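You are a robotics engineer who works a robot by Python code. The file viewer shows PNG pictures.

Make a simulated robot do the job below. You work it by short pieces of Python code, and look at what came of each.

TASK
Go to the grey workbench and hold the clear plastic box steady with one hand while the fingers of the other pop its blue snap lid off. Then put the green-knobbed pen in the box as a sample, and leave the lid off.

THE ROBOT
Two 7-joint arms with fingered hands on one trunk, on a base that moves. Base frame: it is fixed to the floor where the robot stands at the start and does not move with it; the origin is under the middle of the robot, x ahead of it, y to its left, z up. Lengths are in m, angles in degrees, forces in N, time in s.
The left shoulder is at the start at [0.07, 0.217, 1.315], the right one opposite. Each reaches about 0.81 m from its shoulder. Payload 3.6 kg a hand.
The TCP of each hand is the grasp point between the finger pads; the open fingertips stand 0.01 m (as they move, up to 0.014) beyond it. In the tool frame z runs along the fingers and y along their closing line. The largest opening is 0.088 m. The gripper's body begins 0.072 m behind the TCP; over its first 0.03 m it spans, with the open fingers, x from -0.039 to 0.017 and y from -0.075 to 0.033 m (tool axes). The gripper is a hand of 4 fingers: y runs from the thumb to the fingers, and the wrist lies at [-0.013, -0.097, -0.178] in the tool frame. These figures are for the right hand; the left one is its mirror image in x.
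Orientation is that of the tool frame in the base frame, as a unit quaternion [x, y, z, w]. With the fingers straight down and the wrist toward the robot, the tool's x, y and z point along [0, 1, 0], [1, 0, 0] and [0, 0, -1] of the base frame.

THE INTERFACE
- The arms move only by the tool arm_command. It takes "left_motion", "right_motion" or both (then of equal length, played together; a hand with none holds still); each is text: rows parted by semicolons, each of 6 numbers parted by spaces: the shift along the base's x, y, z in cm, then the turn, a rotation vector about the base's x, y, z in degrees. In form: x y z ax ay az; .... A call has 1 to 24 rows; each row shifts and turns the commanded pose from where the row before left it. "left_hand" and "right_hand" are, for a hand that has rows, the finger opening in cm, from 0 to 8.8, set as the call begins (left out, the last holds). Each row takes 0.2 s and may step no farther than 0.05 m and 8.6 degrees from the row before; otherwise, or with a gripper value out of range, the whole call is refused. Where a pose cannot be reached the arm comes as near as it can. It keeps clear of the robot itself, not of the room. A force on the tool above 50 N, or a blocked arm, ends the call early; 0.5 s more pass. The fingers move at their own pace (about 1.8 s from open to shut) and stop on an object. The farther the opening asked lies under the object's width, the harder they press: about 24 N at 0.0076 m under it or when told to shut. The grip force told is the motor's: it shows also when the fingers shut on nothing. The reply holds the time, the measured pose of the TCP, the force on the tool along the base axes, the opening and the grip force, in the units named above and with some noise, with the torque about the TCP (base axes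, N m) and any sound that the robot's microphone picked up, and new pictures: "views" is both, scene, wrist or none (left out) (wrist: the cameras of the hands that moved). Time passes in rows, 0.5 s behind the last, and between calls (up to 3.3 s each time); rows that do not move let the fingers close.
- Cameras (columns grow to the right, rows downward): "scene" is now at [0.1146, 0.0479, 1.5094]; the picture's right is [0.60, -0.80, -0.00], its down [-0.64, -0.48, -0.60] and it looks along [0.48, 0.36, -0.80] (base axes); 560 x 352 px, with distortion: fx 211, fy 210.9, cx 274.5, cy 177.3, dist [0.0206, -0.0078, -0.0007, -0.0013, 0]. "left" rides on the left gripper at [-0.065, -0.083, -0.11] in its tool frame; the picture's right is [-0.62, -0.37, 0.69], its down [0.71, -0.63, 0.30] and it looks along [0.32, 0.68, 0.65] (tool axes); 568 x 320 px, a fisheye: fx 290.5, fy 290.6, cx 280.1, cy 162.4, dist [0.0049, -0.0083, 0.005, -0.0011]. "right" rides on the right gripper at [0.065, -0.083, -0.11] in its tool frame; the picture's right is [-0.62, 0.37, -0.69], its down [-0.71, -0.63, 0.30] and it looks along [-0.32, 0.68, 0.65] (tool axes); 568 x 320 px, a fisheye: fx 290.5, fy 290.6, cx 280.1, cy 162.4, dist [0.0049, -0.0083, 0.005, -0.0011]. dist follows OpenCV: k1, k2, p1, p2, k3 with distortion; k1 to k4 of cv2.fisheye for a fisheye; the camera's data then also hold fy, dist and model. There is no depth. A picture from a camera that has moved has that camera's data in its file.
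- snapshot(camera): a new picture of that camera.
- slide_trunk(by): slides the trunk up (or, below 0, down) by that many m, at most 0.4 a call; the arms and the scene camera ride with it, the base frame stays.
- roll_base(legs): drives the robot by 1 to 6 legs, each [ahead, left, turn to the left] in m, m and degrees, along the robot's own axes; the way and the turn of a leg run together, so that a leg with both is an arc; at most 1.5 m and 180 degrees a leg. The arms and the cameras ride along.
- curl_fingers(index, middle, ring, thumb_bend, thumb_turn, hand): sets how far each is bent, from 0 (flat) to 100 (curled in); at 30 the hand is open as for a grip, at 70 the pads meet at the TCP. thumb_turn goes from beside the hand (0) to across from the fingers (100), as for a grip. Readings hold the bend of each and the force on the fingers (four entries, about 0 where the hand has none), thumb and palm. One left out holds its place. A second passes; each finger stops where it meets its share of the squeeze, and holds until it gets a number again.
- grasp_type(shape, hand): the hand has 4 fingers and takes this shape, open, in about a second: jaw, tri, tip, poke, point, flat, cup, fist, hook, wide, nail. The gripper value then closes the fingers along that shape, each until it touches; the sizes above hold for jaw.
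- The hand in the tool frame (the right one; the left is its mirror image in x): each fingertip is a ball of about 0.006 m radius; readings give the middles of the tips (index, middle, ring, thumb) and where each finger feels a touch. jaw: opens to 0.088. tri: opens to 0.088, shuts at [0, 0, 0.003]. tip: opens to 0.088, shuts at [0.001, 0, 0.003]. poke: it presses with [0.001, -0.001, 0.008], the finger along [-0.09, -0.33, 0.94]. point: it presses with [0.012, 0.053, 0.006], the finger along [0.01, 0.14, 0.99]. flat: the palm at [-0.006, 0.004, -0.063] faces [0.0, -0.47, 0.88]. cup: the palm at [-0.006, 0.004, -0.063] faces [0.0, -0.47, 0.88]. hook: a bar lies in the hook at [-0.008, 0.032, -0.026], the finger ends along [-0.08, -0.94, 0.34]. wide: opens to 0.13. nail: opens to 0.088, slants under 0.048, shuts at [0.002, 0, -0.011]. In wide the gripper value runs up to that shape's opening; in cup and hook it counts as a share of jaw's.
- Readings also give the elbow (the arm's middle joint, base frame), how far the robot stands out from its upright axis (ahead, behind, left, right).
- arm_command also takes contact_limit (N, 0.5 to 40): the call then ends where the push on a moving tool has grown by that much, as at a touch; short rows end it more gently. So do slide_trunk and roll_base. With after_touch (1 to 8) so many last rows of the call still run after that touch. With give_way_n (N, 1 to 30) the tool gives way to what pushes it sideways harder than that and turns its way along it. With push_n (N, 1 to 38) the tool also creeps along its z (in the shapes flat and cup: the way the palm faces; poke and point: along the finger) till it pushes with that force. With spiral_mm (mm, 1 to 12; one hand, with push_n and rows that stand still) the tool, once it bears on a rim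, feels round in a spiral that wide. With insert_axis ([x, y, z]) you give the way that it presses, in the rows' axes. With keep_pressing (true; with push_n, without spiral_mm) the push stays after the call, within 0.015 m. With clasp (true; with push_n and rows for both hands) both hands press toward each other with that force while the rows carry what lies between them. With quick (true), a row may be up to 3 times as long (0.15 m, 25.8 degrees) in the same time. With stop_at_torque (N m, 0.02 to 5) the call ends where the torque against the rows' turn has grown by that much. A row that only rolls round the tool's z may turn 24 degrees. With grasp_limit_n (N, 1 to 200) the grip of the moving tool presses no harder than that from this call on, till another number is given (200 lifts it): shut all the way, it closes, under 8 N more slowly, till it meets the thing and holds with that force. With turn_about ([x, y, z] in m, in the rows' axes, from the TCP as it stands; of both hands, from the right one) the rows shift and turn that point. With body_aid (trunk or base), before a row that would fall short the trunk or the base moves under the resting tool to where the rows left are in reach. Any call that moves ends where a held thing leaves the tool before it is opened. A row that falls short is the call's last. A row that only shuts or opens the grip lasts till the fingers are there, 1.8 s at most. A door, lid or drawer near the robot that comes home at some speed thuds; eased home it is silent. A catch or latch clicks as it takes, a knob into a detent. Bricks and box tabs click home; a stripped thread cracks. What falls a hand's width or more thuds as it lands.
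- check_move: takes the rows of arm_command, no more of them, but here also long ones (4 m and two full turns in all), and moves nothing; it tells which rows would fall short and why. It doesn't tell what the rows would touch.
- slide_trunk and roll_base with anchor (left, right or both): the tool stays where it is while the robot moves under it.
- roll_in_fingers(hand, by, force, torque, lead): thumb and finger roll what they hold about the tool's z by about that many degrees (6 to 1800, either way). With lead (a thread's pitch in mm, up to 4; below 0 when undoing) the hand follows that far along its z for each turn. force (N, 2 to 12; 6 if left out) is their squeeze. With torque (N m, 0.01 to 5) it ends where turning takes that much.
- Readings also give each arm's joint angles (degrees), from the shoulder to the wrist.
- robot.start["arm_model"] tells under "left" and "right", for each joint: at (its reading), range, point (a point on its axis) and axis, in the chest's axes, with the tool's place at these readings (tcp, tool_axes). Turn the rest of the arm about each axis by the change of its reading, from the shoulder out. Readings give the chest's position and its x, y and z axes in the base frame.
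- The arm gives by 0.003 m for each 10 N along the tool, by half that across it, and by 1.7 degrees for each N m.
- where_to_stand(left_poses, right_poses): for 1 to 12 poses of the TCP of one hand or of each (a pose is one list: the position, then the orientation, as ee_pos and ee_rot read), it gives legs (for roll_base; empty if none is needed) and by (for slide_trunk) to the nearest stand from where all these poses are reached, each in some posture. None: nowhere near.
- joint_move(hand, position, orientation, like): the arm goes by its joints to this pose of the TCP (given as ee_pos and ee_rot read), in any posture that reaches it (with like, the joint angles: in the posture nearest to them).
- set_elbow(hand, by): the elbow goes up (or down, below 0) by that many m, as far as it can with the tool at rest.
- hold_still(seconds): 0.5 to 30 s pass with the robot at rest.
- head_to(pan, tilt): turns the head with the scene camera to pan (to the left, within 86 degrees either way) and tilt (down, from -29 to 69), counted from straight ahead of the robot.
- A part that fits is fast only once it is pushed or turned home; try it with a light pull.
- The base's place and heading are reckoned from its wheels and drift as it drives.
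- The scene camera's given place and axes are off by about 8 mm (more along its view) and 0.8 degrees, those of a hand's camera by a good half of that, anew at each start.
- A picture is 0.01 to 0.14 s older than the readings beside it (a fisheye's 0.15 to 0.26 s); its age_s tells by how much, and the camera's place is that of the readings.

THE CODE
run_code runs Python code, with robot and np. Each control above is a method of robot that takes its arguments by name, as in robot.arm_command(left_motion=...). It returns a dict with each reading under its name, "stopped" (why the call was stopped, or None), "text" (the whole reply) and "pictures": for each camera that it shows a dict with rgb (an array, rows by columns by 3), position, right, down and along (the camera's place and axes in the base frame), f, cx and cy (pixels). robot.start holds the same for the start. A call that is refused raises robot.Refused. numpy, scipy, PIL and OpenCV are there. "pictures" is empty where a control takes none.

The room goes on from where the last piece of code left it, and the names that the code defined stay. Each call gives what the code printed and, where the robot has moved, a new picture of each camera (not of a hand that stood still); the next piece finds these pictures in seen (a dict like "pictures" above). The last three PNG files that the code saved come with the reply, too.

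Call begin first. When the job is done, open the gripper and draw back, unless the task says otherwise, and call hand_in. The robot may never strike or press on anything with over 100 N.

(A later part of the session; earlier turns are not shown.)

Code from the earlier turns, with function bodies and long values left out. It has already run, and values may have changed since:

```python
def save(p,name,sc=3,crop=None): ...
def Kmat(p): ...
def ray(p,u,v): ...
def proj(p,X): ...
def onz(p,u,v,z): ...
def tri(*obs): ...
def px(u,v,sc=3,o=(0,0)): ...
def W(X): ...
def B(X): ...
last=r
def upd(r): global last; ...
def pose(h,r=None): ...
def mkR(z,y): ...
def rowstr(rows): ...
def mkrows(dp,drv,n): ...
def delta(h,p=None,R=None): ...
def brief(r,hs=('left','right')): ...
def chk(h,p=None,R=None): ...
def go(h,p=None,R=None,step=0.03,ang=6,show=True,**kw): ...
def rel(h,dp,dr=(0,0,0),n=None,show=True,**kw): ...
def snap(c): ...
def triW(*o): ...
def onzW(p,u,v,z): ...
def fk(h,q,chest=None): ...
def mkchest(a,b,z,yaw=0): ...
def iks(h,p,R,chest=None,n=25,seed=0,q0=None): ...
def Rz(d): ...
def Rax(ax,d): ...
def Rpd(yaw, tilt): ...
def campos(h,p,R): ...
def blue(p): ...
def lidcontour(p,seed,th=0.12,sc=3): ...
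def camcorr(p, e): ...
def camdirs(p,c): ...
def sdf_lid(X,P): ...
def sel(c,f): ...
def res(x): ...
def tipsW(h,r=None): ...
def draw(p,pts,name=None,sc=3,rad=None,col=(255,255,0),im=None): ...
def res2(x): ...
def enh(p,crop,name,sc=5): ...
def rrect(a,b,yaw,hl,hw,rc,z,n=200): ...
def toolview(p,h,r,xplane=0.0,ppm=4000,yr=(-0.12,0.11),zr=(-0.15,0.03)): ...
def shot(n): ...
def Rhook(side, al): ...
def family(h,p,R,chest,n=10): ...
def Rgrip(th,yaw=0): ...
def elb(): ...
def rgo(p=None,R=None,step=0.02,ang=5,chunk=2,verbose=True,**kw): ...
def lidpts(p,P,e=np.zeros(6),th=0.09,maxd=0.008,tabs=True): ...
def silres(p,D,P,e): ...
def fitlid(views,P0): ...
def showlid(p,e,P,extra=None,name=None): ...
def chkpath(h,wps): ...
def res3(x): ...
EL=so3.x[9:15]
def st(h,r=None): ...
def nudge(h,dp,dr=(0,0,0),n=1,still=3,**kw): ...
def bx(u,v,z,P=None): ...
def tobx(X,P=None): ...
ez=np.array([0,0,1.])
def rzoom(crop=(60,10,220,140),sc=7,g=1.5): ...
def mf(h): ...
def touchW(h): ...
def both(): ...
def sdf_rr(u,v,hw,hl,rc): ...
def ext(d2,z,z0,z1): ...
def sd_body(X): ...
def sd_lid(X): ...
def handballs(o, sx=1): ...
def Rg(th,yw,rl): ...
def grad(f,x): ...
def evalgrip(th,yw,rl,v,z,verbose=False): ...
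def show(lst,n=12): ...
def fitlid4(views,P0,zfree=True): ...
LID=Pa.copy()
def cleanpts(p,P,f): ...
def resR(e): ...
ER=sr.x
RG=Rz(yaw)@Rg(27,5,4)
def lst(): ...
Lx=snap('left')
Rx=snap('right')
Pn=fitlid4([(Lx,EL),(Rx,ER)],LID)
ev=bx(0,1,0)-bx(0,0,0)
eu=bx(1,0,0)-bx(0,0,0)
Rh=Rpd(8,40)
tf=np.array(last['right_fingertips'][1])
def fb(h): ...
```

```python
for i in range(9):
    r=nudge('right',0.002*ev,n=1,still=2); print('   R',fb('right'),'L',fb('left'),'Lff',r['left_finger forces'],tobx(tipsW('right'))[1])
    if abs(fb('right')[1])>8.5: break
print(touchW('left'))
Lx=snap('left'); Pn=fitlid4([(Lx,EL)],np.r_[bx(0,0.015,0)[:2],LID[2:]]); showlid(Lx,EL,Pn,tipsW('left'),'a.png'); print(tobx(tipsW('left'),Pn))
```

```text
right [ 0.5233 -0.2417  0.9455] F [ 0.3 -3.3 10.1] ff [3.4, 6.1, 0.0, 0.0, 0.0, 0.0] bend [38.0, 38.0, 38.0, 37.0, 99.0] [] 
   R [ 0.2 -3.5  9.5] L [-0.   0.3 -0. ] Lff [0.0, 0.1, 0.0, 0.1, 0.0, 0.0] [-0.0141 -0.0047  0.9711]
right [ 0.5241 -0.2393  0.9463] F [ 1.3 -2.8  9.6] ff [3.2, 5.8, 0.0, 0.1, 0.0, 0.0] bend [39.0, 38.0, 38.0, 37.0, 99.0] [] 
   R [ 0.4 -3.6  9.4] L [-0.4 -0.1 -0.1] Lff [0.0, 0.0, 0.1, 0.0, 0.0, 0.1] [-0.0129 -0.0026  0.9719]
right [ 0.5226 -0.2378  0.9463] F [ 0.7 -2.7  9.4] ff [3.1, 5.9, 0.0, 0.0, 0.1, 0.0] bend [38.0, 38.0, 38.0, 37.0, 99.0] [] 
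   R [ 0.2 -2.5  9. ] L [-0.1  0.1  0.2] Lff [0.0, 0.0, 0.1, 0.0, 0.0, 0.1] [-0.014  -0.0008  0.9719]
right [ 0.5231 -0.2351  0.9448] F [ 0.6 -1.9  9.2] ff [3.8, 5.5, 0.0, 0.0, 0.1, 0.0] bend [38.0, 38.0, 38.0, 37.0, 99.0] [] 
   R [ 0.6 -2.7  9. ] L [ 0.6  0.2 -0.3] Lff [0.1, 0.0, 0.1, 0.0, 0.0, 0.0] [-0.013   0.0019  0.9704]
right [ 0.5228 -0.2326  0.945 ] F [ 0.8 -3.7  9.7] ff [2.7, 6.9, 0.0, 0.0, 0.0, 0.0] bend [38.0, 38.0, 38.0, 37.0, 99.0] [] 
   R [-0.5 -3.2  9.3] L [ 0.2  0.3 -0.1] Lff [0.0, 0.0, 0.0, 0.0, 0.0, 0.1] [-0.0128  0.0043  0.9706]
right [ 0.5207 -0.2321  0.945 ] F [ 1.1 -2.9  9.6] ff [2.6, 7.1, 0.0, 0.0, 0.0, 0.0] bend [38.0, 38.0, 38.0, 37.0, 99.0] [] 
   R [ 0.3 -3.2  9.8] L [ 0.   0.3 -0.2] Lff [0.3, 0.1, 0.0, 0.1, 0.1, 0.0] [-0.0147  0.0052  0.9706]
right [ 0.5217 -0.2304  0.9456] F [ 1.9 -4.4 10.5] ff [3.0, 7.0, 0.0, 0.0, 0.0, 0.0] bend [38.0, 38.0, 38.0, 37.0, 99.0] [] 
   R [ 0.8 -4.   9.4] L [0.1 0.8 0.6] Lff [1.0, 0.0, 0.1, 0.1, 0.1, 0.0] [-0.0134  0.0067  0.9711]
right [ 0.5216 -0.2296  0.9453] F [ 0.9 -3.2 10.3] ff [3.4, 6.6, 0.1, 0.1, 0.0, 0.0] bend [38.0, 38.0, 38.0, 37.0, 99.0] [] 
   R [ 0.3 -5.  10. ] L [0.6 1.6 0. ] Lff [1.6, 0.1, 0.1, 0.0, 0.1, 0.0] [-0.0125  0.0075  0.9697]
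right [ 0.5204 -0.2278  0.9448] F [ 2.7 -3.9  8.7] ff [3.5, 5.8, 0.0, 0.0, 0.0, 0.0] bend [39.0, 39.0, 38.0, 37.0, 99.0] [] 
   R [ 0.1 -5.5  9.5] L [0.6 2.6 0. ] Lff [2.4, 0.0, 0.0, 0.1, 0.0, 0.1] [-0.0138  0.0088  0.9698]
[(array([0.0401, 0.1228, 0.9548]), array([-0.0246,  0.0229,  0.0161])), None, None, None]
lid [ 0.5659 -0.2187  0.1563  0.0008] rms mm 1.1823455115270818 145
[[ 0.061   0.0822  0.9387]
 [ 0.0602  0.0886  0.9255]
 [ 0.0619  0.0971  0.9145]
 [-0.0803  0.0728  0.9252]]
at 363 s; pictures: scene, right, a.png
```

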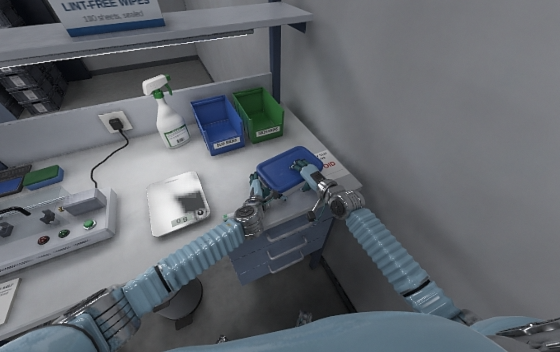

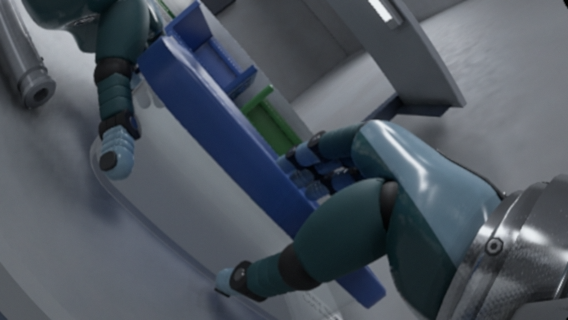

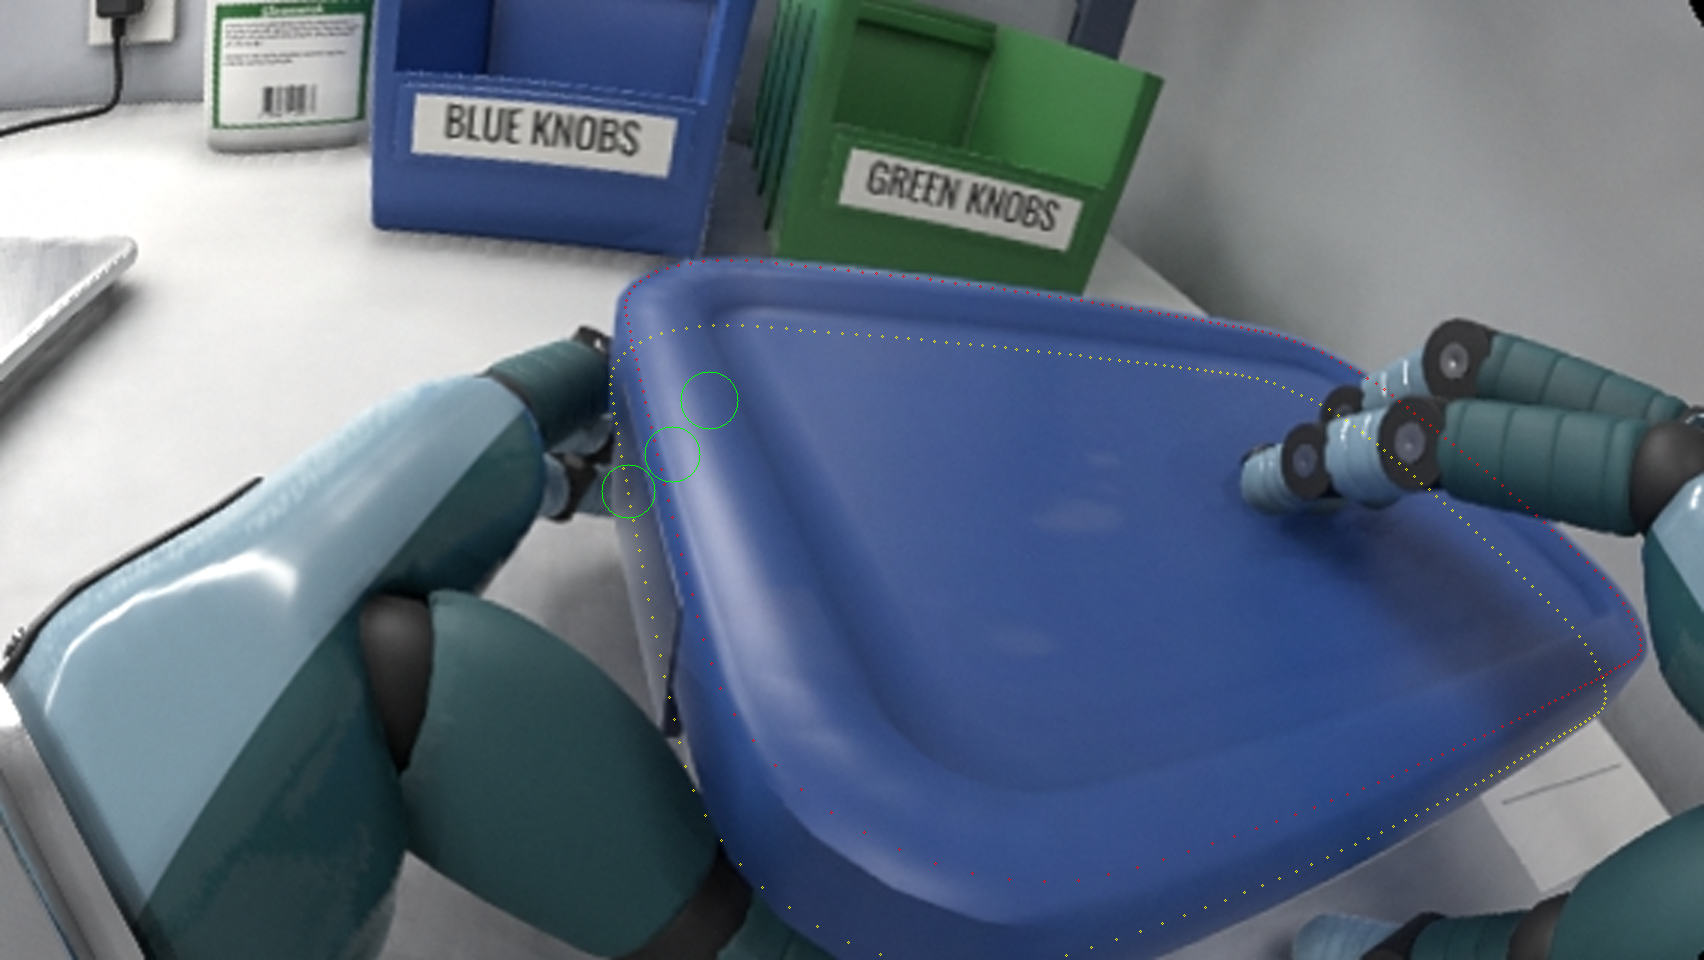

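```python
for i in range(5):
    r=nudge('right',0.002*ev,n=1,still=2); print('   R',fb('right'),'L',fb('left'),'Lff',r['left_finger forces'],tobx(tipsW('right'))[1])
r=nudge('right',-0.007*ev,n=3,still=2); print('   R',fb('right'),'L',fb('left'))
Lx=snap('left'); Pn=fitlid4([(Lx,EL)],Pn); print(tobx(tipsW('left'),Pn))
```

```text
right [ 0.5202 -0.2256  0.9467] F [-1.7 -5.3  9.2] ff [2.9, 6.5, 0.0, 0.0, 0.0, 0.0] bend [38.0, 39.0, 38.0, 37.0, 99.0] [] 
   R [-1.  -4.8  9.3] L [ 0.9  2.5 -0.1] Lff [2.5, 0.0, 0.0, 0.0, 0.0, 0.0] [-0.0137  0.0109  0.9716]
right [ 0.5208 -0.2237  0.9448] F [-0.6 -4.5  8.6] ff [2.5, 6.2, 0.0, 0.1, 0.0, 0.1] bend [38.0, 38.0, 38.0, 37.0, 99.0] [] 
   R [-1.  -4.8  8.8] L [ 1.1  3.2 -0.1] Lff [3.3, 0.0, 0.0, 0.1, 0.0, 0.1] [-0.0135  0.0119  0.9698]
right [ 0.5191 -0.2207  0.945 ] F [-1.  -5.1  8.3] ff [3.4, 5.4, 0.0, 0.0, 0.0, 0.0] bend [38.0, 38.0, 38.0, 37.0, 99.0] [] 
   R [-1.1 -4.9  8.5] L [ 0.6  3.2 -0.1] Lff [3.4, 0.0, 0.0, 0.0, 0.0, 0.1] [-0.0142  0.0166  0.9699]
right [ 0.5205 -0.2196  0.9436] F [-0.5 -5.9  9.1] ff [2.7, 6.4, 0.1, 0.1, 0.0, 0.0] bend [38.0, 38.0, 38.0, 37.0, 99.0] [] 
   R [-1.4 -5.3  9.3] L [ 1.2  3.  -0.2] Lff [3.2, 0.0, 0.0, 0.1, 0.0, 0.0] [-0.0127  0.0175  0.9685]
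right [ 0.5196 -0.2167  0.9459] F [ 0.8 -5.8  8.5] ff [3.0, 6.4, 0.0, 0.0, 0.0, 0.0] bend [38.0, 38.0, 38.0, 37.0, 99.0] [] 
   R [-1.2 -5.5  9.6] L [ 1.1  3.  -0.4] Lff [3.2, 0.0, 0.0, 0.0, 0.1, 0.1] [-0.013   0.0205  0.9709]
right [ 0.5176 -0.2203  0.9456] F [-1.2  0.8  8.8] ff [3.6, 5.6, 0.1, 0.0, 0.1, 0.1] bend [38.0, 38.0, 38.0, 37.0, 99.0] [] 
   R [-1.2  1.3  9. ] L [ 1.2  2.1 -0.6]
lid [ 0.563  -0.2203  0.1793  0.0006] rms mm 0.9373382705497034 137
[[ 0.0653  0.0823  0.9382]
 [ 0.0651  0.0886  0.9257]
 [ 0.0671  0.0971  0.9147]
 [-0.0757  0.0764  0.9255]]
at 369 s; pictures: scene, right
```

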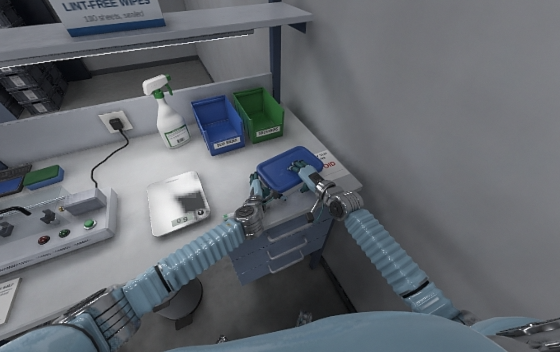

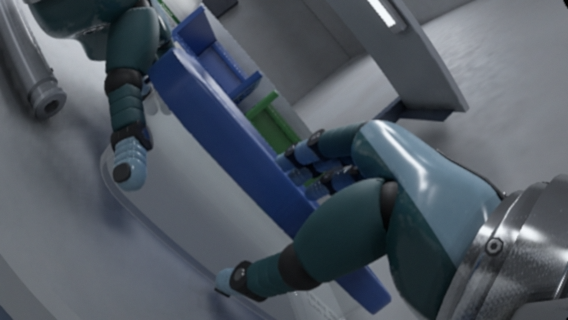

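```python
LID[:3]=Pn[:3]; yaw=np.degrees(LID[2]); ev=bx(0,1,0)-bx(0,0,0); eu=bx(1,0,0)-bx(0,0,0)
r=nudge('left',0.004*eu+0.001*ev-0.003*ez,n=3,still=2); lst(); print(touchW('left'))
for op in(12.3,11.8,11.3,10.8):
    r=nudge('left',[0,0,0],still=4,left_hand=op); lst(); print(touchW('left')); print('   R',fb('right'),'L',fb('left'))
    if min(r['left_finger forces'][4],max(r['left_finger forces'][:3]))>8: break
Lx=snap('left'); Rx=snap('right'); Pn=fitlid4([(Lx,EL)],LID); save(Rx,'a.png',5,(20,0,300,240))
```

```text
left [ 0.5525 -0.1527  0.92  ] F [-2.7  1.6  0.5] ff [0.0, 0.0, 0.0, 0.0, 2.2, 0.0] bend [13.0, 16.0, 12.0, 0.0, 100.0] [] 
   F [-0.8  0.4 -0. ] open 0.1285 grip 0.1 idx [0.0701 0.0813 0.9339] thumb [-0.0709  0.076   0.9209]
[None, None, None, (array([-0.0513,  0.0803,  0.9261]), array([0.0196, 0.0044, 0.0052]))]
left [ 0.553  -0.1526  0.9202] F [-0.5  0.7  0.8] ff [0.3, 0.0, 0.0, 0.0, 1.1, 0.0] bend [16.0, 18.0, 15.0, 0.0, 100.0] [] 
   F [-2.   1.1  0.2] open 0.124 grip 0.0 idx [0.0674 0.0797 0.9338] thumb [-0.068   0.0739  0.9209]
[None, None, None, (array([-0.0494,  0.0803,  0.9258]), array([0.0186, 0.0065, 0.0049]))]
   R [0.9 0.4 8.6] L [-1.7  1.4  0.2]
left [ 0.5517 -0.1518  0.9218] F [-2.2  1.  -0.5] ff [0.7, 0.0, 0.0, 0.0, 1.4, 0.0] bend [18.0, 20.0, 18.0, 0.0, 100.0] [] 
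   F [-2.1  1.4  0.4] open 0.1187 grip 0.0 idx [0.0648 0.0777 0.9343] thumb [-0.066   0.0728  0.9209]
[(array([0.0409, 0.1038, 0.9548]), array([-0.0239,  0.0261,  0.0205])), None, None, (array([-0.0584,  0.0714,  0.923 ]), array([ 0.0076, -0.0013,  0.0022]))]
   R [0.6 0.3 8.8] L [-1.8  1.7  0.4]
left [ 0.5512 -0.1521  0.92  ] F [-3.3  1.4  0. ] ff [1.7, 0.0, 0.1, 0.0, 4.1, 0.0] bend [21.0, 21.0, 23.0, 0.0, 100.0] [] 
   F [-2.4  1.5  0.2] open 0.1154 grip 5.1 idx [0.0614 0.0766 0.9309] thumb [-0.0628  0.0705  0.9189]
[(array([0.042 , 0.1027, 0.9532]), array([-0.0194,  0.0261,  0.0223])), None, None, (array([-0.0572,  0.0721,  0.9206]), array([0.0056, 0.0016, 0.0018]))]
   R [ 1.3 -0.3  8.6] L [-2.1  1.9  0.2]
left [ 0.5512 -0.1522  0.9198] F [-2.6  1.   0.1] ff [1.9, 0.0, 0.1, 0.0, 4.2, 0.0] bend [21.0, 21.0, 23.0, 0.0, 100.0] [] 
   F [-3.   1.6  0.1] open 0.1138 grip 5.5 idx [0.0614 0.0765 0.9308] thumb [-0.0619  0.0702  0.9187]
[(array([0.0586, 0.0741, 0.9323]), array([-0.0028, -0.0024,  0.0015])), None, None, (array([-0.0557,  0.0714,  0.9204]), array([0.0062, 0.0011, 0.0017]))]
   R [ 1.6 -0.4  8.7] L [-2.7  2.1  0.1]
lid [ 0.5624 -0.2151  0.1415  0.0018] rms mm 1.0180993414835455 80
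at 377 s; pictures: scene, left, a.png
```

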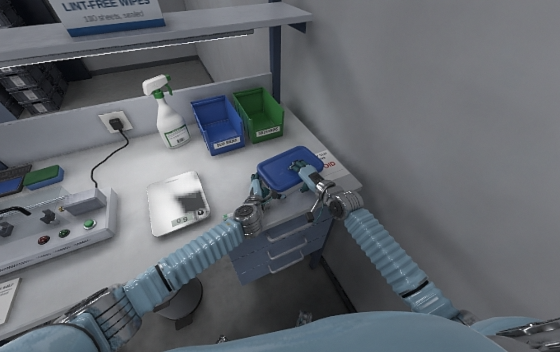

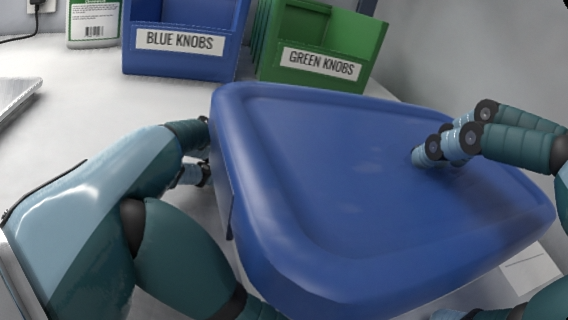

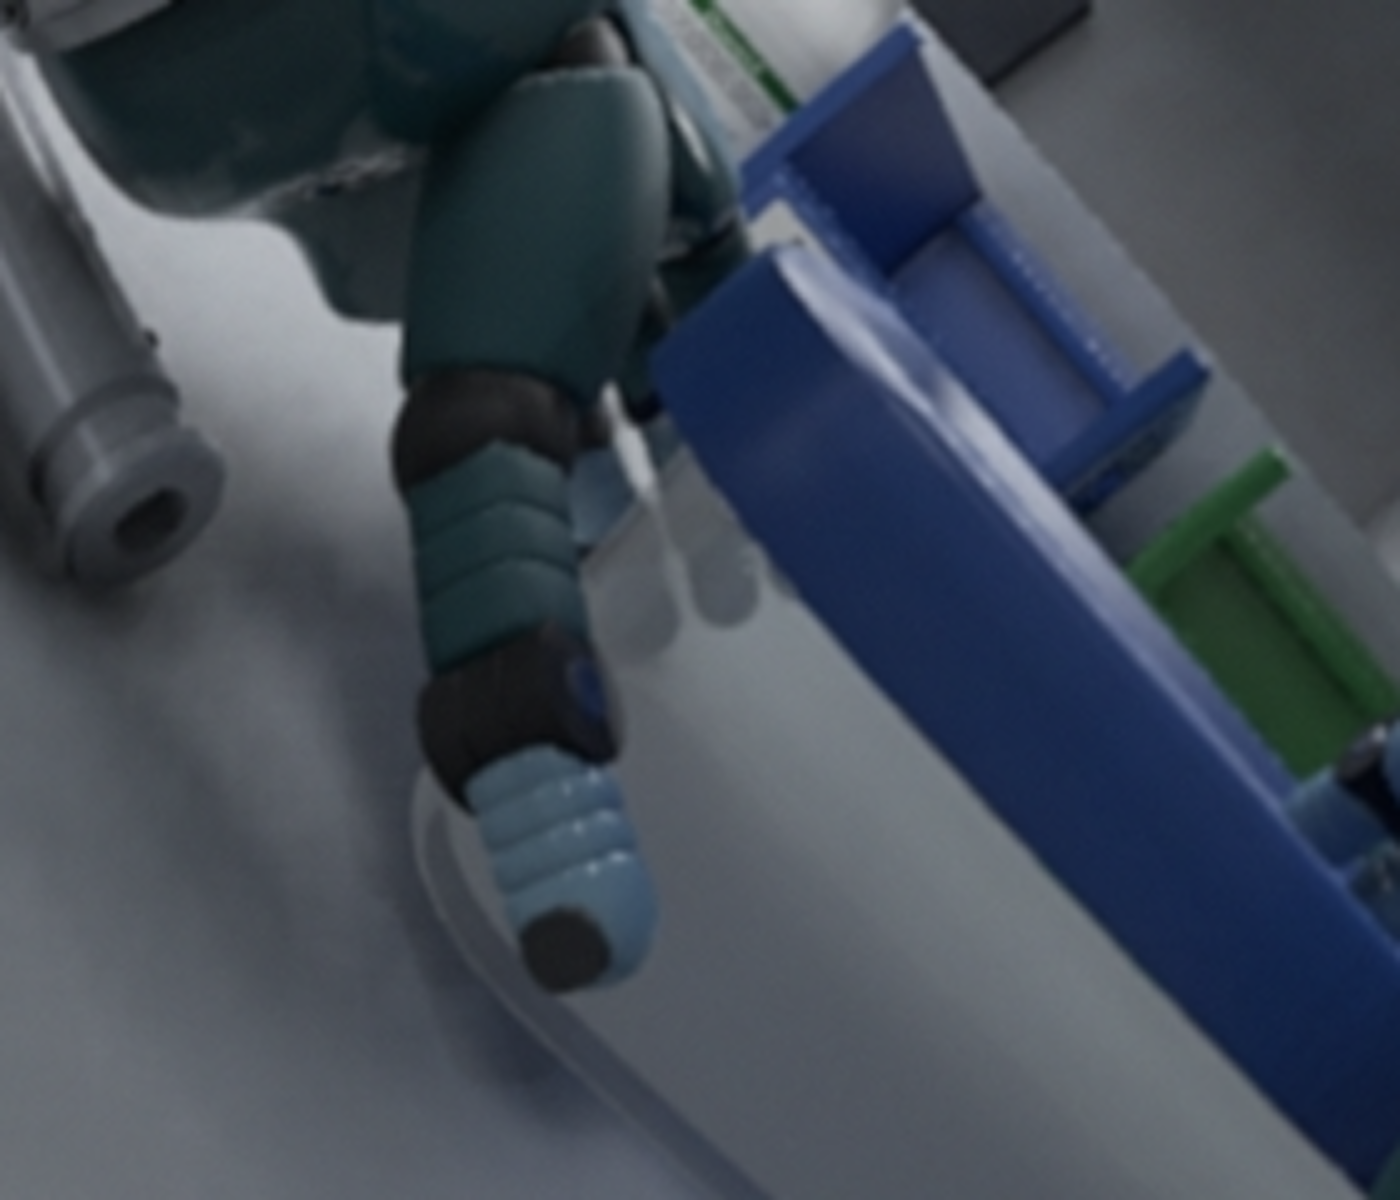

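```python
for op in(10.2,9.0):
    r=nudge('left',[0,0,0],still=6,left_hand=op); lst(); print(touchW('left')); print('   R',fb('right'),'L',fb('left'))
print(tobx(tipsW('left')))
Lx=snap('left'); Rx=snap('right'); save(Rx,'a.png',5,(20,0,300,240))
```

```text
left [ 0.5517 -0.1519  0.9199] F [-1.4  1.5  0.1] ff [2.1, 0.0, 0.1, 0.1, 3.8, 0.0] bend [22.0, 21.0, 23.0, 0.0, 100.0] [] 
   F [-2.5  1.6  0.2] open 0.1135 grip 5.2 idx [0.0619 0.0768 0.9307] thumb [-0.0615  0.0704  0.919 ]
[(array([0.0587, 0.0721, 0.9309]), array([-0.0032, -0.0047,  0.0002])), None, None, (array([-0.0562,  0.0721,  0.9193]), array([0.0053, 0.0017, 0.0003]))]
   R [ 2.1 -1.3  8.5] L [-2.2  2.   0.2]
left [ 0.5517 -0.1519  0.9199] F [-2.4  1.9  0.2] ff [2.0, 0.0, 0.1, 0.1, 3.8, 0.1] bend [22.0, 21.0, 23.0, 0.0, 100.0] [] 
   F [-2.5  1.8  0. ] open 0.1135 grip 5.0 idx [0.0619 0.0768 0.9307] thumb [-0.0615  0.0704  0.919 ]
[(array([0.0583, 0.0727, 0.9317]), array([-0.0036, -0.0041,  0.001 ])), None, None, (array([-0.0576,  0.071 ,  0.9204]), array([0.0039, 0.0007, 0.0015]))]
   R [ 2.1 -0.9  8.6] L [-2.2  2.2  0. ]
[[ 0.0619  0.0768  0.9307]
 [ 0.0634  0.0816  0.9186]
 [ 0.0601  0.088   0.9054]
 [-0.0615  0.0704  0.919 ]]
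at 381 s; pictures: scene, a.png
```

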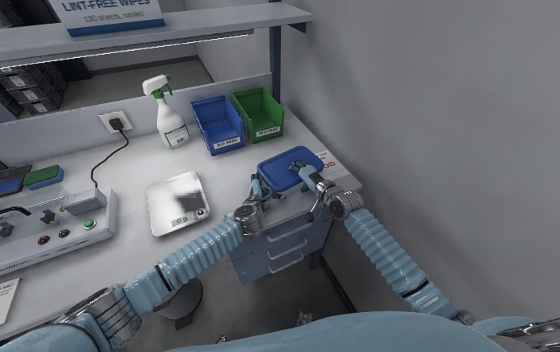

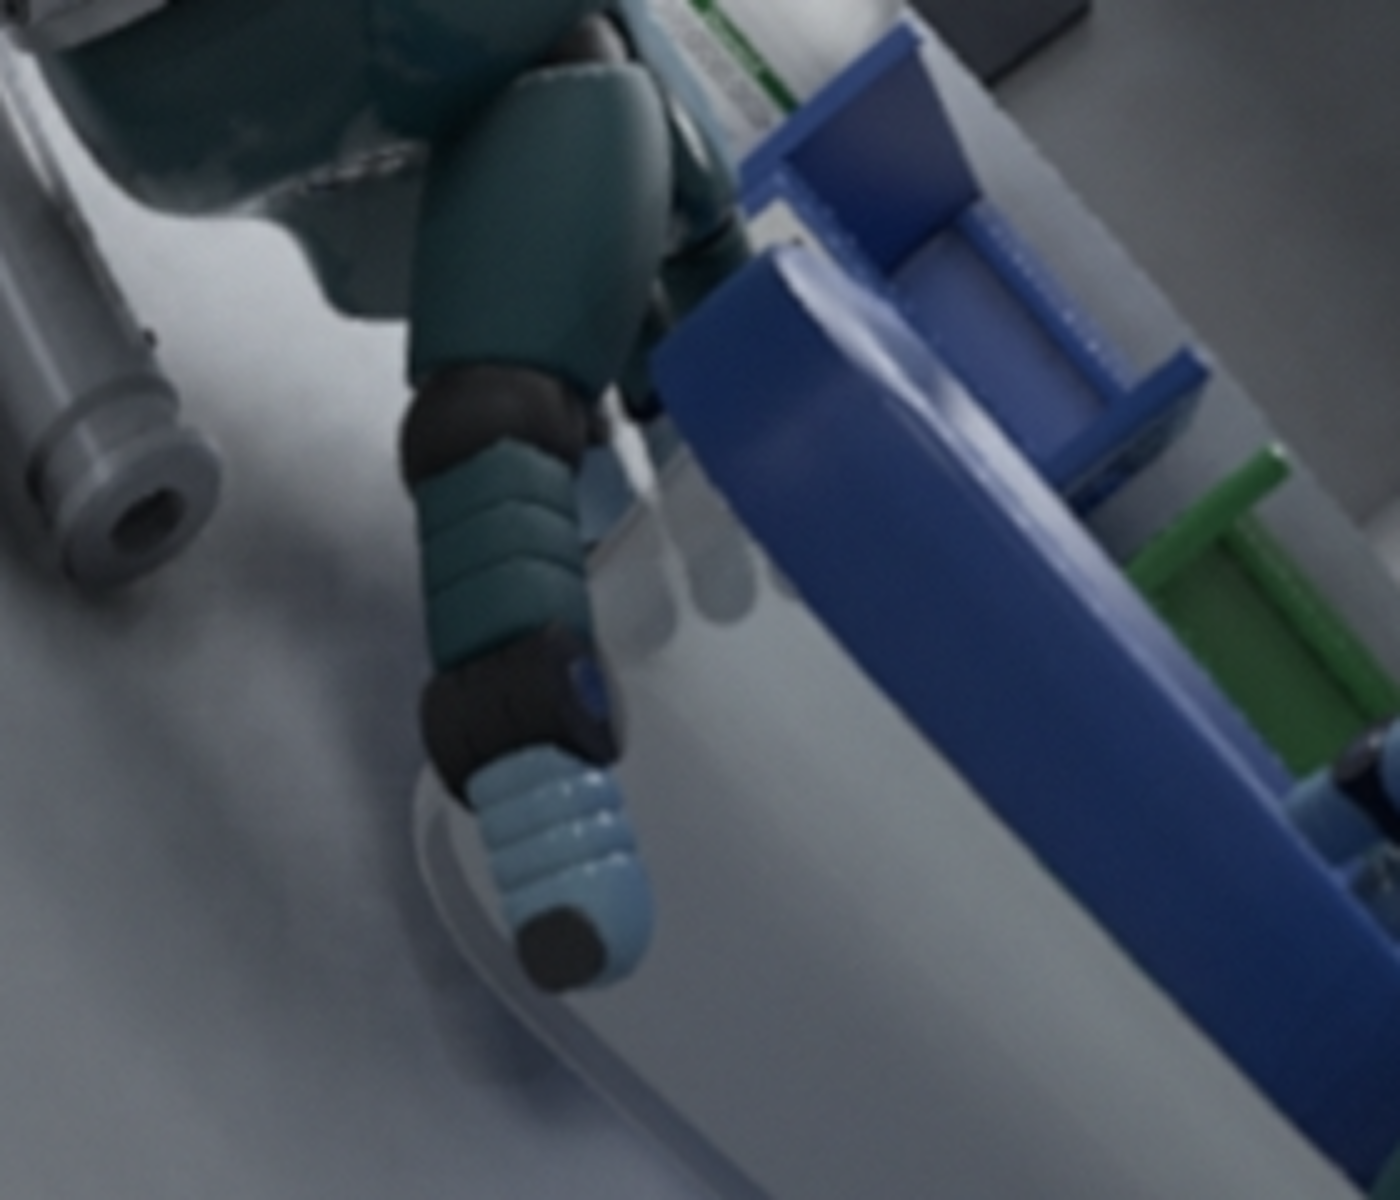

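```python
for i in range(3): r=nudge('right',[0,0,-0.003],n=2,still=1)
r=nudge('right',0.003*ev,n=2,still=2); print('   R',fb('right'),'L',fb('left'),r['left_finger forces'])
r=upd(robot.curl_fingers(index=40,middle=40,thumb_bend=30,hand='left')); st('left'); lst(); print(touchW('left'))
r=upd(robot.hold_still(seconds=1.5)); st('left'); lst(); print(touchW('left')); print('   R',fb('right'),'L',fb('left'))
print(tobx(tipsW('left')))
Lx=snap('left'); Rx=snap('right'); save(Rx,'a.png',5,(20,0,300,240))
```

```text
right [ 0.5192 -0.2216  0.9461] F [ 0.2 -1.1 11.4] ff [3.5, 8.0, 0.0, 0.0, 0.0, 0.0] bend [38.0, 38.0, 38.0, 37.0, 99.0] [] 
right [ 0.5199 -0.2204  0.9434] F [ 0.6 -0.9 14.6] ff [3.9, 10.5, 0.0, 0.0, 0.0, 0.0] bend [38.0, 37.0, 38.0, 37.0, 99.0] [] 
right [ 0.52   -0.2203  0.9432] F [ 1.4 -0.9 16.7] ff [7.0, 10.3, 0.0, 0.0, 0.0, 0.0] bend [37.0, 37.0, 38.0, 37.0, 99.0] [] 
right [ 0.5205 -0.2204  0.9451] F [ 2.3 -3.4 17.3] ff [6.4, 11.5, 0.1, 0.1, 0.0, 0.0] bend [38.0, 38.0, 38.0, 37.0, 99.0] [] 
   R [ 1.2 -3.8 17.9] L [-2.6  3.6  0. ] [7.3, 0.9, 0.4, 0.0, 10.8, 0.0]
left [ 0.5538 -0.1506  0.9206] F [ 2.   4.9 -0.2] ff [2.6, 2.1, 0.2, 0.0, 1.7, 0.1] bend [23.0, 29.0, 26.0, 0.0, 100.0] [] 
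   F [-0.4  4.8  1. ] open 0.1051 grip 3.2 idx [0.0618 0.0753 0.9294] thumb [-0.0566  0.0754  0.9086]
[(array([0.0582, 0.0716, 0.9294]), array([-0.0035, -0.0037,  0.    ])), (array([0.0528, 0.0752, 0.9156]), array([-0.0026, -0.0041, -0.0001])), None, (array([-0.0531,  0.0713,  0.909 ]), array([ 0.0035, -0.0041,  0.0004]))]
left [ 0.5545 -0.1488  0.9213] F [2.  5.6 1.7] ff [4.5, 1.4, 0.1, 0.0, 1.2, 0.1] bend [23.0, 29.0, 26.0, 8.0, 100.0] [] 
   F [2.1 5.4 1.4] open 0.1052 grip 3.5 idx [0.0614 0.0758 0.9298] thumb [-0.0561  0.0761  0.9085]
[(array([0.0479, 0.0851, 0.9378]), array([-0.0135,  0.0093,  0.008 ])), (array([0.0523, 0.0765, 0.9158]), array([-0.0045, -0.0026, -0.    ])), None, (array([-0.052 ,  0.0736,  0.9091]), array([ 0.0041, -0.0024,  0.0006]))]
   R [ 0.9 -4.7 18.5] L [3.  4.9 1.4]
[[ 0.0614  0.0758  0.9298]
 [ 0.0568  0.0792  0.9158]
 [ 0.0599  0.0894  0.9071]
 [-0.0561  0.0761  0.9085]]
at 388 s; pictures: scene, left, a.png
```

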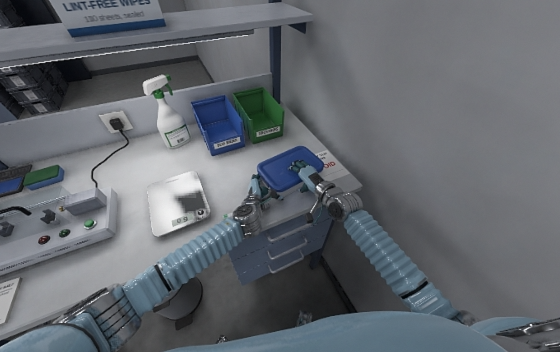

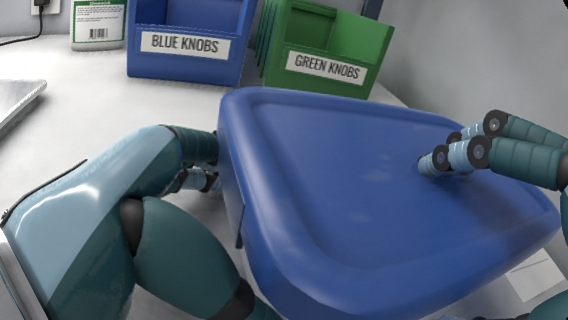

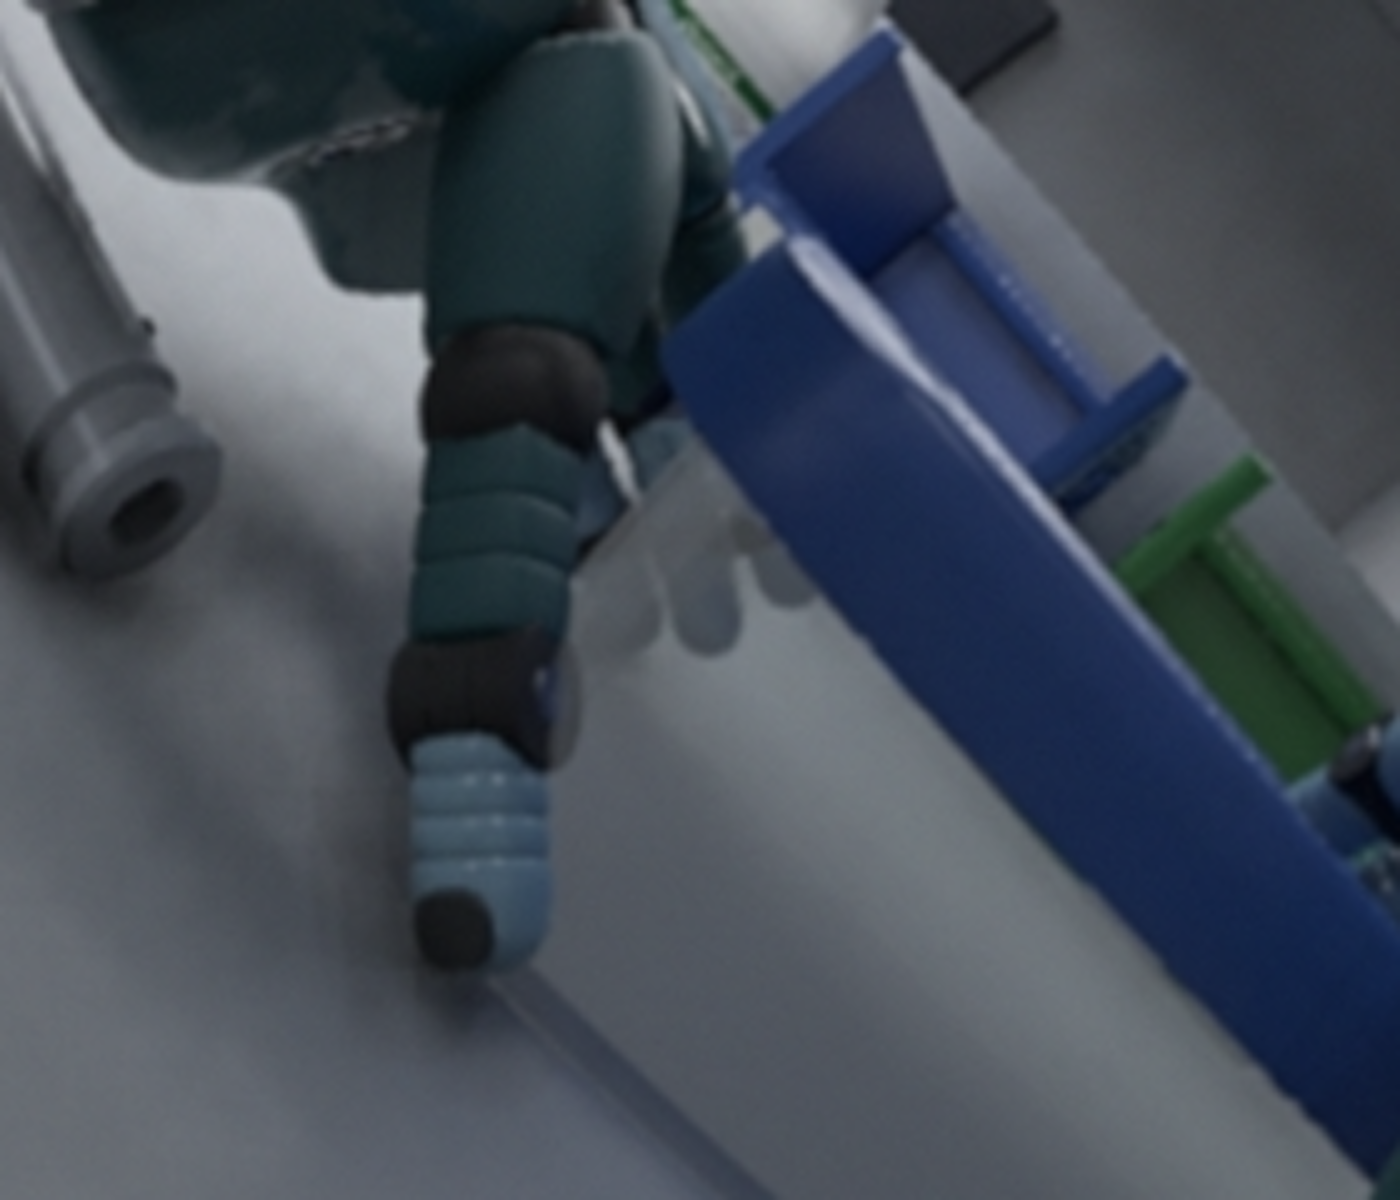

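```python
r=nudge('left',0.02*ev+0.008*ez,n=4,still=1)
r=upd(robot.grasp_type(shape='wide',hand='left')); r=nudge('left',[0,0,0],still=4,left_hand=13); st('right')
ZT=0.8995
def sd_body(X):
    t=(X[...,2]-0.927)*0.1; u=np.abs(X[...,0]); v=np.abs(X[...,1])
    hw=0.058+t; hl=0.0935+t; c=0.130+2*t
    # distance to chamfered rectangle (segments)
    def seg(ax,ay,bx_,by):
        dx=bx_-ax; dy=by-ay; k=np.clip(((u-ax)*dx+(v-ay)*dy)/(dx*dx+dy*dy),0,1); return np.hypot(u-ax-k*dx,v-ay-k*dy)
    d=np.minimum(np.minimum(seg(hw,0*hw,hw,c-hw),seg(hw,c-hw,c-hl,hl)),seg(c-hl,hl,0*hl,hl))
    ins=(u<hw)&(v<hl)&(u+v<c); return ext(np.where(ins,-d,d),X[...,2],ZT,0.96)
def sd_lid(X):
    a=ext(sdf_rr(X[...,0],X[...,1],0.0685,0.1045,0.029),X[...,2],0.953,0.968)
    b=ext(sdf_rr(X[...,0],np.abs(X[...,1])-0.1035,0.025,0.0015,0.0001),X[...,2],0.9425,0.96)
    return np.minimum(a,b)
allr=[]
for th in(15,19,23,27):
  for yw in(-2,1,4,7):
    for rl in(-4,-1,2,5):
      for v in(0.058,0.061,0.064,0.067,0.07):
        for z in(0.918,0.921,0.924,0.927):
            e=evalgrip(th,yw,rl,v,z)
            if e: allr.append((max(e['at'],e['af']),th,yw,rl,v,z,e))
show([o for o in allr if o[-1]['lid']>0.0005 and o[-1]['tab']>0.001 and o[-1]['wr']>0.012],25)
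e=evalgrip(27,7,4,0.068,0.92); print({k:np.round(v,4) for k,v in e.items()})
```

```text
left [ 0.5548 -0.1433  0.9232] F [1.2 3.6 0.6] ff [1.7, 1.6, 0.0, 0.1, 0.4, 0.1] bend [28.0, 34.0, 26.0, 17.0, 100.0] [] stopped in row 3 (left hand): the held thing left the tool; the commanded pose is now the measured one
left [ 0.5539 -0.1454  0.9236] F [ 0.2  0.1 -0.8] ff [0.0, 0.1, 0.0, 0.1, 0.1, 0.0] bend [13.0, 15.0, 12.0, 0.0, 100.0] [] 
right [ 0.5219 -0.2207  0.9444] F [-0.7 -0.   2.5] ff [1.1, 1.8, 0.0, 0.0, 0.1, 0.1] bend [38.0, 38.0, 38.0, 37.0, 99.0] [] 
ang 26/27 (27, 4, 5, 0.07, 0.918) o 11.4 u 0.002 gap0 0.0046 lid 0.0010 tab 0.0014 wr 0.023 [-0.056  0.071  0.916] [0.058 0.072 0.93 ] [-0.0002  0.0067  0.0151]
ang 25/33 (23, 4, 5, 0.07, 0.921) o 11.5 u 0.002 gap0 0.0052 lid 0.0015 tab 0.0034 wr 0.019 [-0.057  0.071  0.919] [0.059 0.073 0.933] [0.0003 0.007  0.0148]
ang 33/36 (19, -2, -1, 0.067, 0.927) o 11.8 u 0.001 gap0 0.0028 lid 0.0007 tab 0.0021 wr 0.021 [-0.038  0.095  0.94 ] [0.059 0.073 0.935] [-0.0002  0.0045  0.0098]
ang 38/17 (19, 1, 2, 0.07, 0.924) o 11.4 u 0.002 gap0 0.0052 lid 0.0032 tab 0.0022 wr 0.016 [-0.057  0.071  0.925] [0.058 0.072 0.933] [-0.0003  0.0049  0.0121]
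ang 38/27 (19, 1, -1, 0.067, 0.927) o 11.8 u 0.000 gap0 0.0029 lid 0.0016 tab 0.0021 wr 0.021 [-0.058  0.072  0.933] [0.058 0.073 0.934] [-0.0002  0.0048  0.0109]
ang 38/17 (19, 1, 2, 0.07, 0.927) o 11.5 u 0.002 gap0 0.0048 lid 0.0008 tab 0.0052 wr 0.019 [-0.058  0.072  0.928] [0.059 0.073 0.936] [-0.0001  0.0052  0.0123]
ang 38/26 (19, 1, 2, 0.067, 0.924) o 11.7 u 0.002 gap0 0.0033 lid 0.0020 tab 0.0023 wr 0.016 [-0.057  0.071  0.926] [0.059 0.073 0.934] [0.0003 0.0055 0.0118]
ang 37/38 (15, -2, -1, 0.061, 0.927) o 12.9 u -0.003 gap0 0.0001 lid 0.0008 tab 0.0016 wr 0.013 [-0.037  0.094  0.939] [0.059 0.073 0.937] [0.0005 0.005  0.0083]
ang 39/33 (19, 4, 2, 0.067, 0.924) o 11.8 u 0.000 gap0 0.0035 lid 0.0028 tab 0.0023 wr 0.016 [-0.058  0.072  0.927] [0.059 0.073 0.934] [0.0001 0.0062 0.0126]
ang 40/36 (15, -2, -1, 0.064, 0.927) o 12.2 u 0.000 gap0 0.0018 lid 0.0023 tab 0.0011 wr 0.013 [-0.037  0.094  0.939] [0.059 0.073 0.935] [0.0004 0.0051 0.0085]
ang 42/20 (15, 1, -1, 0.064, 0.927) o 12.3 u -0.002 gap0 0.0019 lid 0.0032 tab 0.0011 wr 0.013 [-0.053  0.079  0.935] [0.059 0.073 0.934] [-0.0001  0.0043  0.0094]
ang 32/42 (15, 7, -1, 0.07, 0.927) o 11.4 u -0.004 gap0 0.0060 lid 0.0051 tab 0.0010 wr 0.013 [-0.059  0.073  0.933] [0.053 0.078 0.933] [-0.0001  0.0045  0.0102]
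ang 29/43 (19, 7, -1, 0.07, 0.927) o 11.4 u -0.004 gap0 0.0054 lid 0.0019 tab 0.0021 wr 0.021 [-0.059  0.073  0.934] [0.053 0.077 0.933] [-0.0003  0.0048  0.0109]
ang 43/25 (19, 4, 2, 0.064, 0.924) o 12.5 u -0.002 gap0 0.0014 lid 0.0010 tab 0.0030 wr 0.016 [-0.054  0.077  0.931] [0.06  0.073 0.935] [0.0009 0.0068 0.013 ]
ang 43/43 (19, 7, -1, 0.067, 0.927) o 11.8 u -0.004 gap0 0.0033 lid 0.0010 tab 0.0021 wr 0.021 [-0.059  0.073  0.935] [0.055 0.076 0.933] [0.     0.0056 0.0112]
ang 43/25 (15, 1, -1, 0.061, 0.927) o 13.0 u -0.005 gap0 -0.0002 lid 0.0016 tab 0.0016 wr 0.013 [-0.056  0.076  0.935] [0.059 0.073 0.936] [-0.0002  0.0039  0.0091]
ang 43/39 (23, 7, 5, 0.064, 0.918) o 12.4 u -0.002 gap0 0.0014 lid 0.0012 tab 0.0015 wr 0.016 [-0.055  0.074  0.924] [0.059 0.073 0.933] [0.0005 0.0079 0.0148]
ang 27/43 (19, 7, 2, 0.07, 0.927) o 11.5 u -0.002 gap0 0.0053 lid 0.0022 tab 0.0052 wr 0.019 [-0.058  0.072  0.93 ] [0.055 0.077 0.936] [0.0004 0.0062 0.0127]
ang 27/43 (19, 7, 2, 0.07, 0.924) o 11.4 u -0.002 gap0 0.0057 lid 0.0049 tab 0.0022 wr 0.016 [-0.058  0.072  0.927] [0.055 0.076 0.933] [0.0002 0.0058 0.0125]
ang 44/16 (19, -2, 2, 0.07, 0.924) o 11.4 u 0.004 gap0 0.0049 lid 0.0026 tab 0.0022 wr 0.016 [-0.055  0.074  0.925] [0.059 0.073 0.934] [0.0006 0.0054 0.0117]
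ang 26/44 (23, 7, 2, 0.07, 0.924) o 11.4 u -0.002 gap0 0.0051 lid 0.0022 tab 0.0032 wr 0.024 [-0.058  0.072  0.928] [0.055 0.076 0.933] [-0.0002  0.006   0.0131]
ang 44/30 (19, 1, -1, 0.07, 0.927) o 11.5 u 0.001 gap0 0.0048 lid 0.0031 tab 0.0021 wr 0.021 [-0.058  0.072  0.932] [0.059 0.073 0.933] [0.0001 0.0053 0.0119]
ang 25/44 (27, 7, 2, 0.07, 0.921) o 11.4 u -0.002 gap0 0.0050 lid 0.0019 tab 0.0014 wr 0.029 [-0.058  0.072  0.926] [0.055 0.075 0.93 ] [-0.0001  0.0065  0.014 ]
ang 26/44 (15, 4, -1, 0.07, 0.927) o 11.4 u -0.002 gap0 0.0060 lid 0.0055 tab 0.0010 wr 0.013 [-0.058  0.072  0.931] [0.056 0.075 0.933] [-0.0006  0.0041  0.0101]
ang 25/44 (19, 4, -1, 0.07, 0.927) o 11.5 u -0.002 gap0 0.0055 lid 0.0025 tab 0.0021 wr 0.021 [-0.059  0.073  0.932] [0.056 0.075 0.933] [-0.0002  0.0051  0.0114]
{'o': np.float64(11.7), 'u': np.float64(-0.001), 'gap0': np.float64(0.0036), 'at': np.float64(38.6718), 'af': np.float64(45.0426), 'lid': np.float64(-0.0001), 'tab': np.float64(0.0026), 'wr': np.float64(0.026), 'ct': array([-0.0576,  0.0716,  0.924 ]), 'cf': array([0.0574, 0.0733, 0.9319]), 'fd': array([-0.    ,  0.0073,  0.0148]), 'nt': array([-0.7826,  0.6224, -0.1405]), 'nf': array([ 0.7071,  0.7071, -0.1414])}
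at 392 s; pictures: scene, left
```

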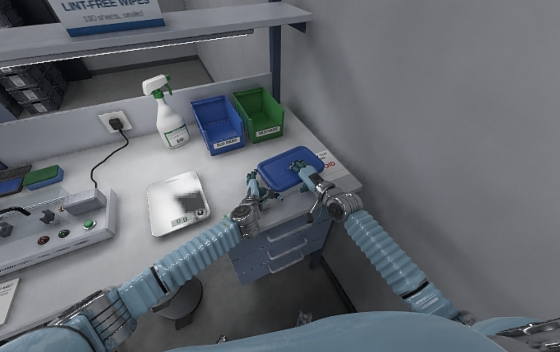

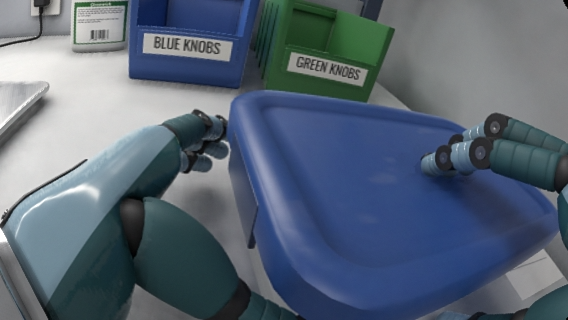

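```python
r=nudge('left',0.02*ev+0.008*ez,n=4,still=1)
Lx=snap('left'); Rx=snap('right'); Pn=fitlid4([(Lx,EL)],LID); Pr=fitlid4([(Rx,ER)],LID); showlid(Lx,EL,Pn,tipsW('left'),'a.png');showlid(Rx,ER,Pn,tipsW('left'),'b.png');
print(tobx(tipsW('left'),Pn),tobx(tipsW('right'),Pn))
```

```text
left [ 0.5488 -0.1253  0.9311] F [-0.1 -0.2 -0.4] ff [0.0, 0.0, 0.0, 0.1, 0.0, 0.0] bend [13.0, 15.0, 12.0, 0.0, 100.0] [] 
lid [ 0.5629 -0.2226  0.1203  0.0041] rms mm 1.14643983928143 121
lid [ 0.5581 -0.2166  0.1953 -0.0005] rms mm 1.4440036716611095 211
[[ 0.0647  0.1161  0.9461]
 [ 0.0663  0.1218  0.9334]
 [ 0.0654  0.1313  0.9221]
 [-0.075   0.1005  0.9321]] [[-0.008   0.0122  0.9697]
 [-0.0085 -0.0018  0.9708]
 [-0.0103 -0.0161  0.9726]
 [-0.0681  0.0058  0.914 ]]
at 393 s; pictures: scene, left, a.png, b.png
```

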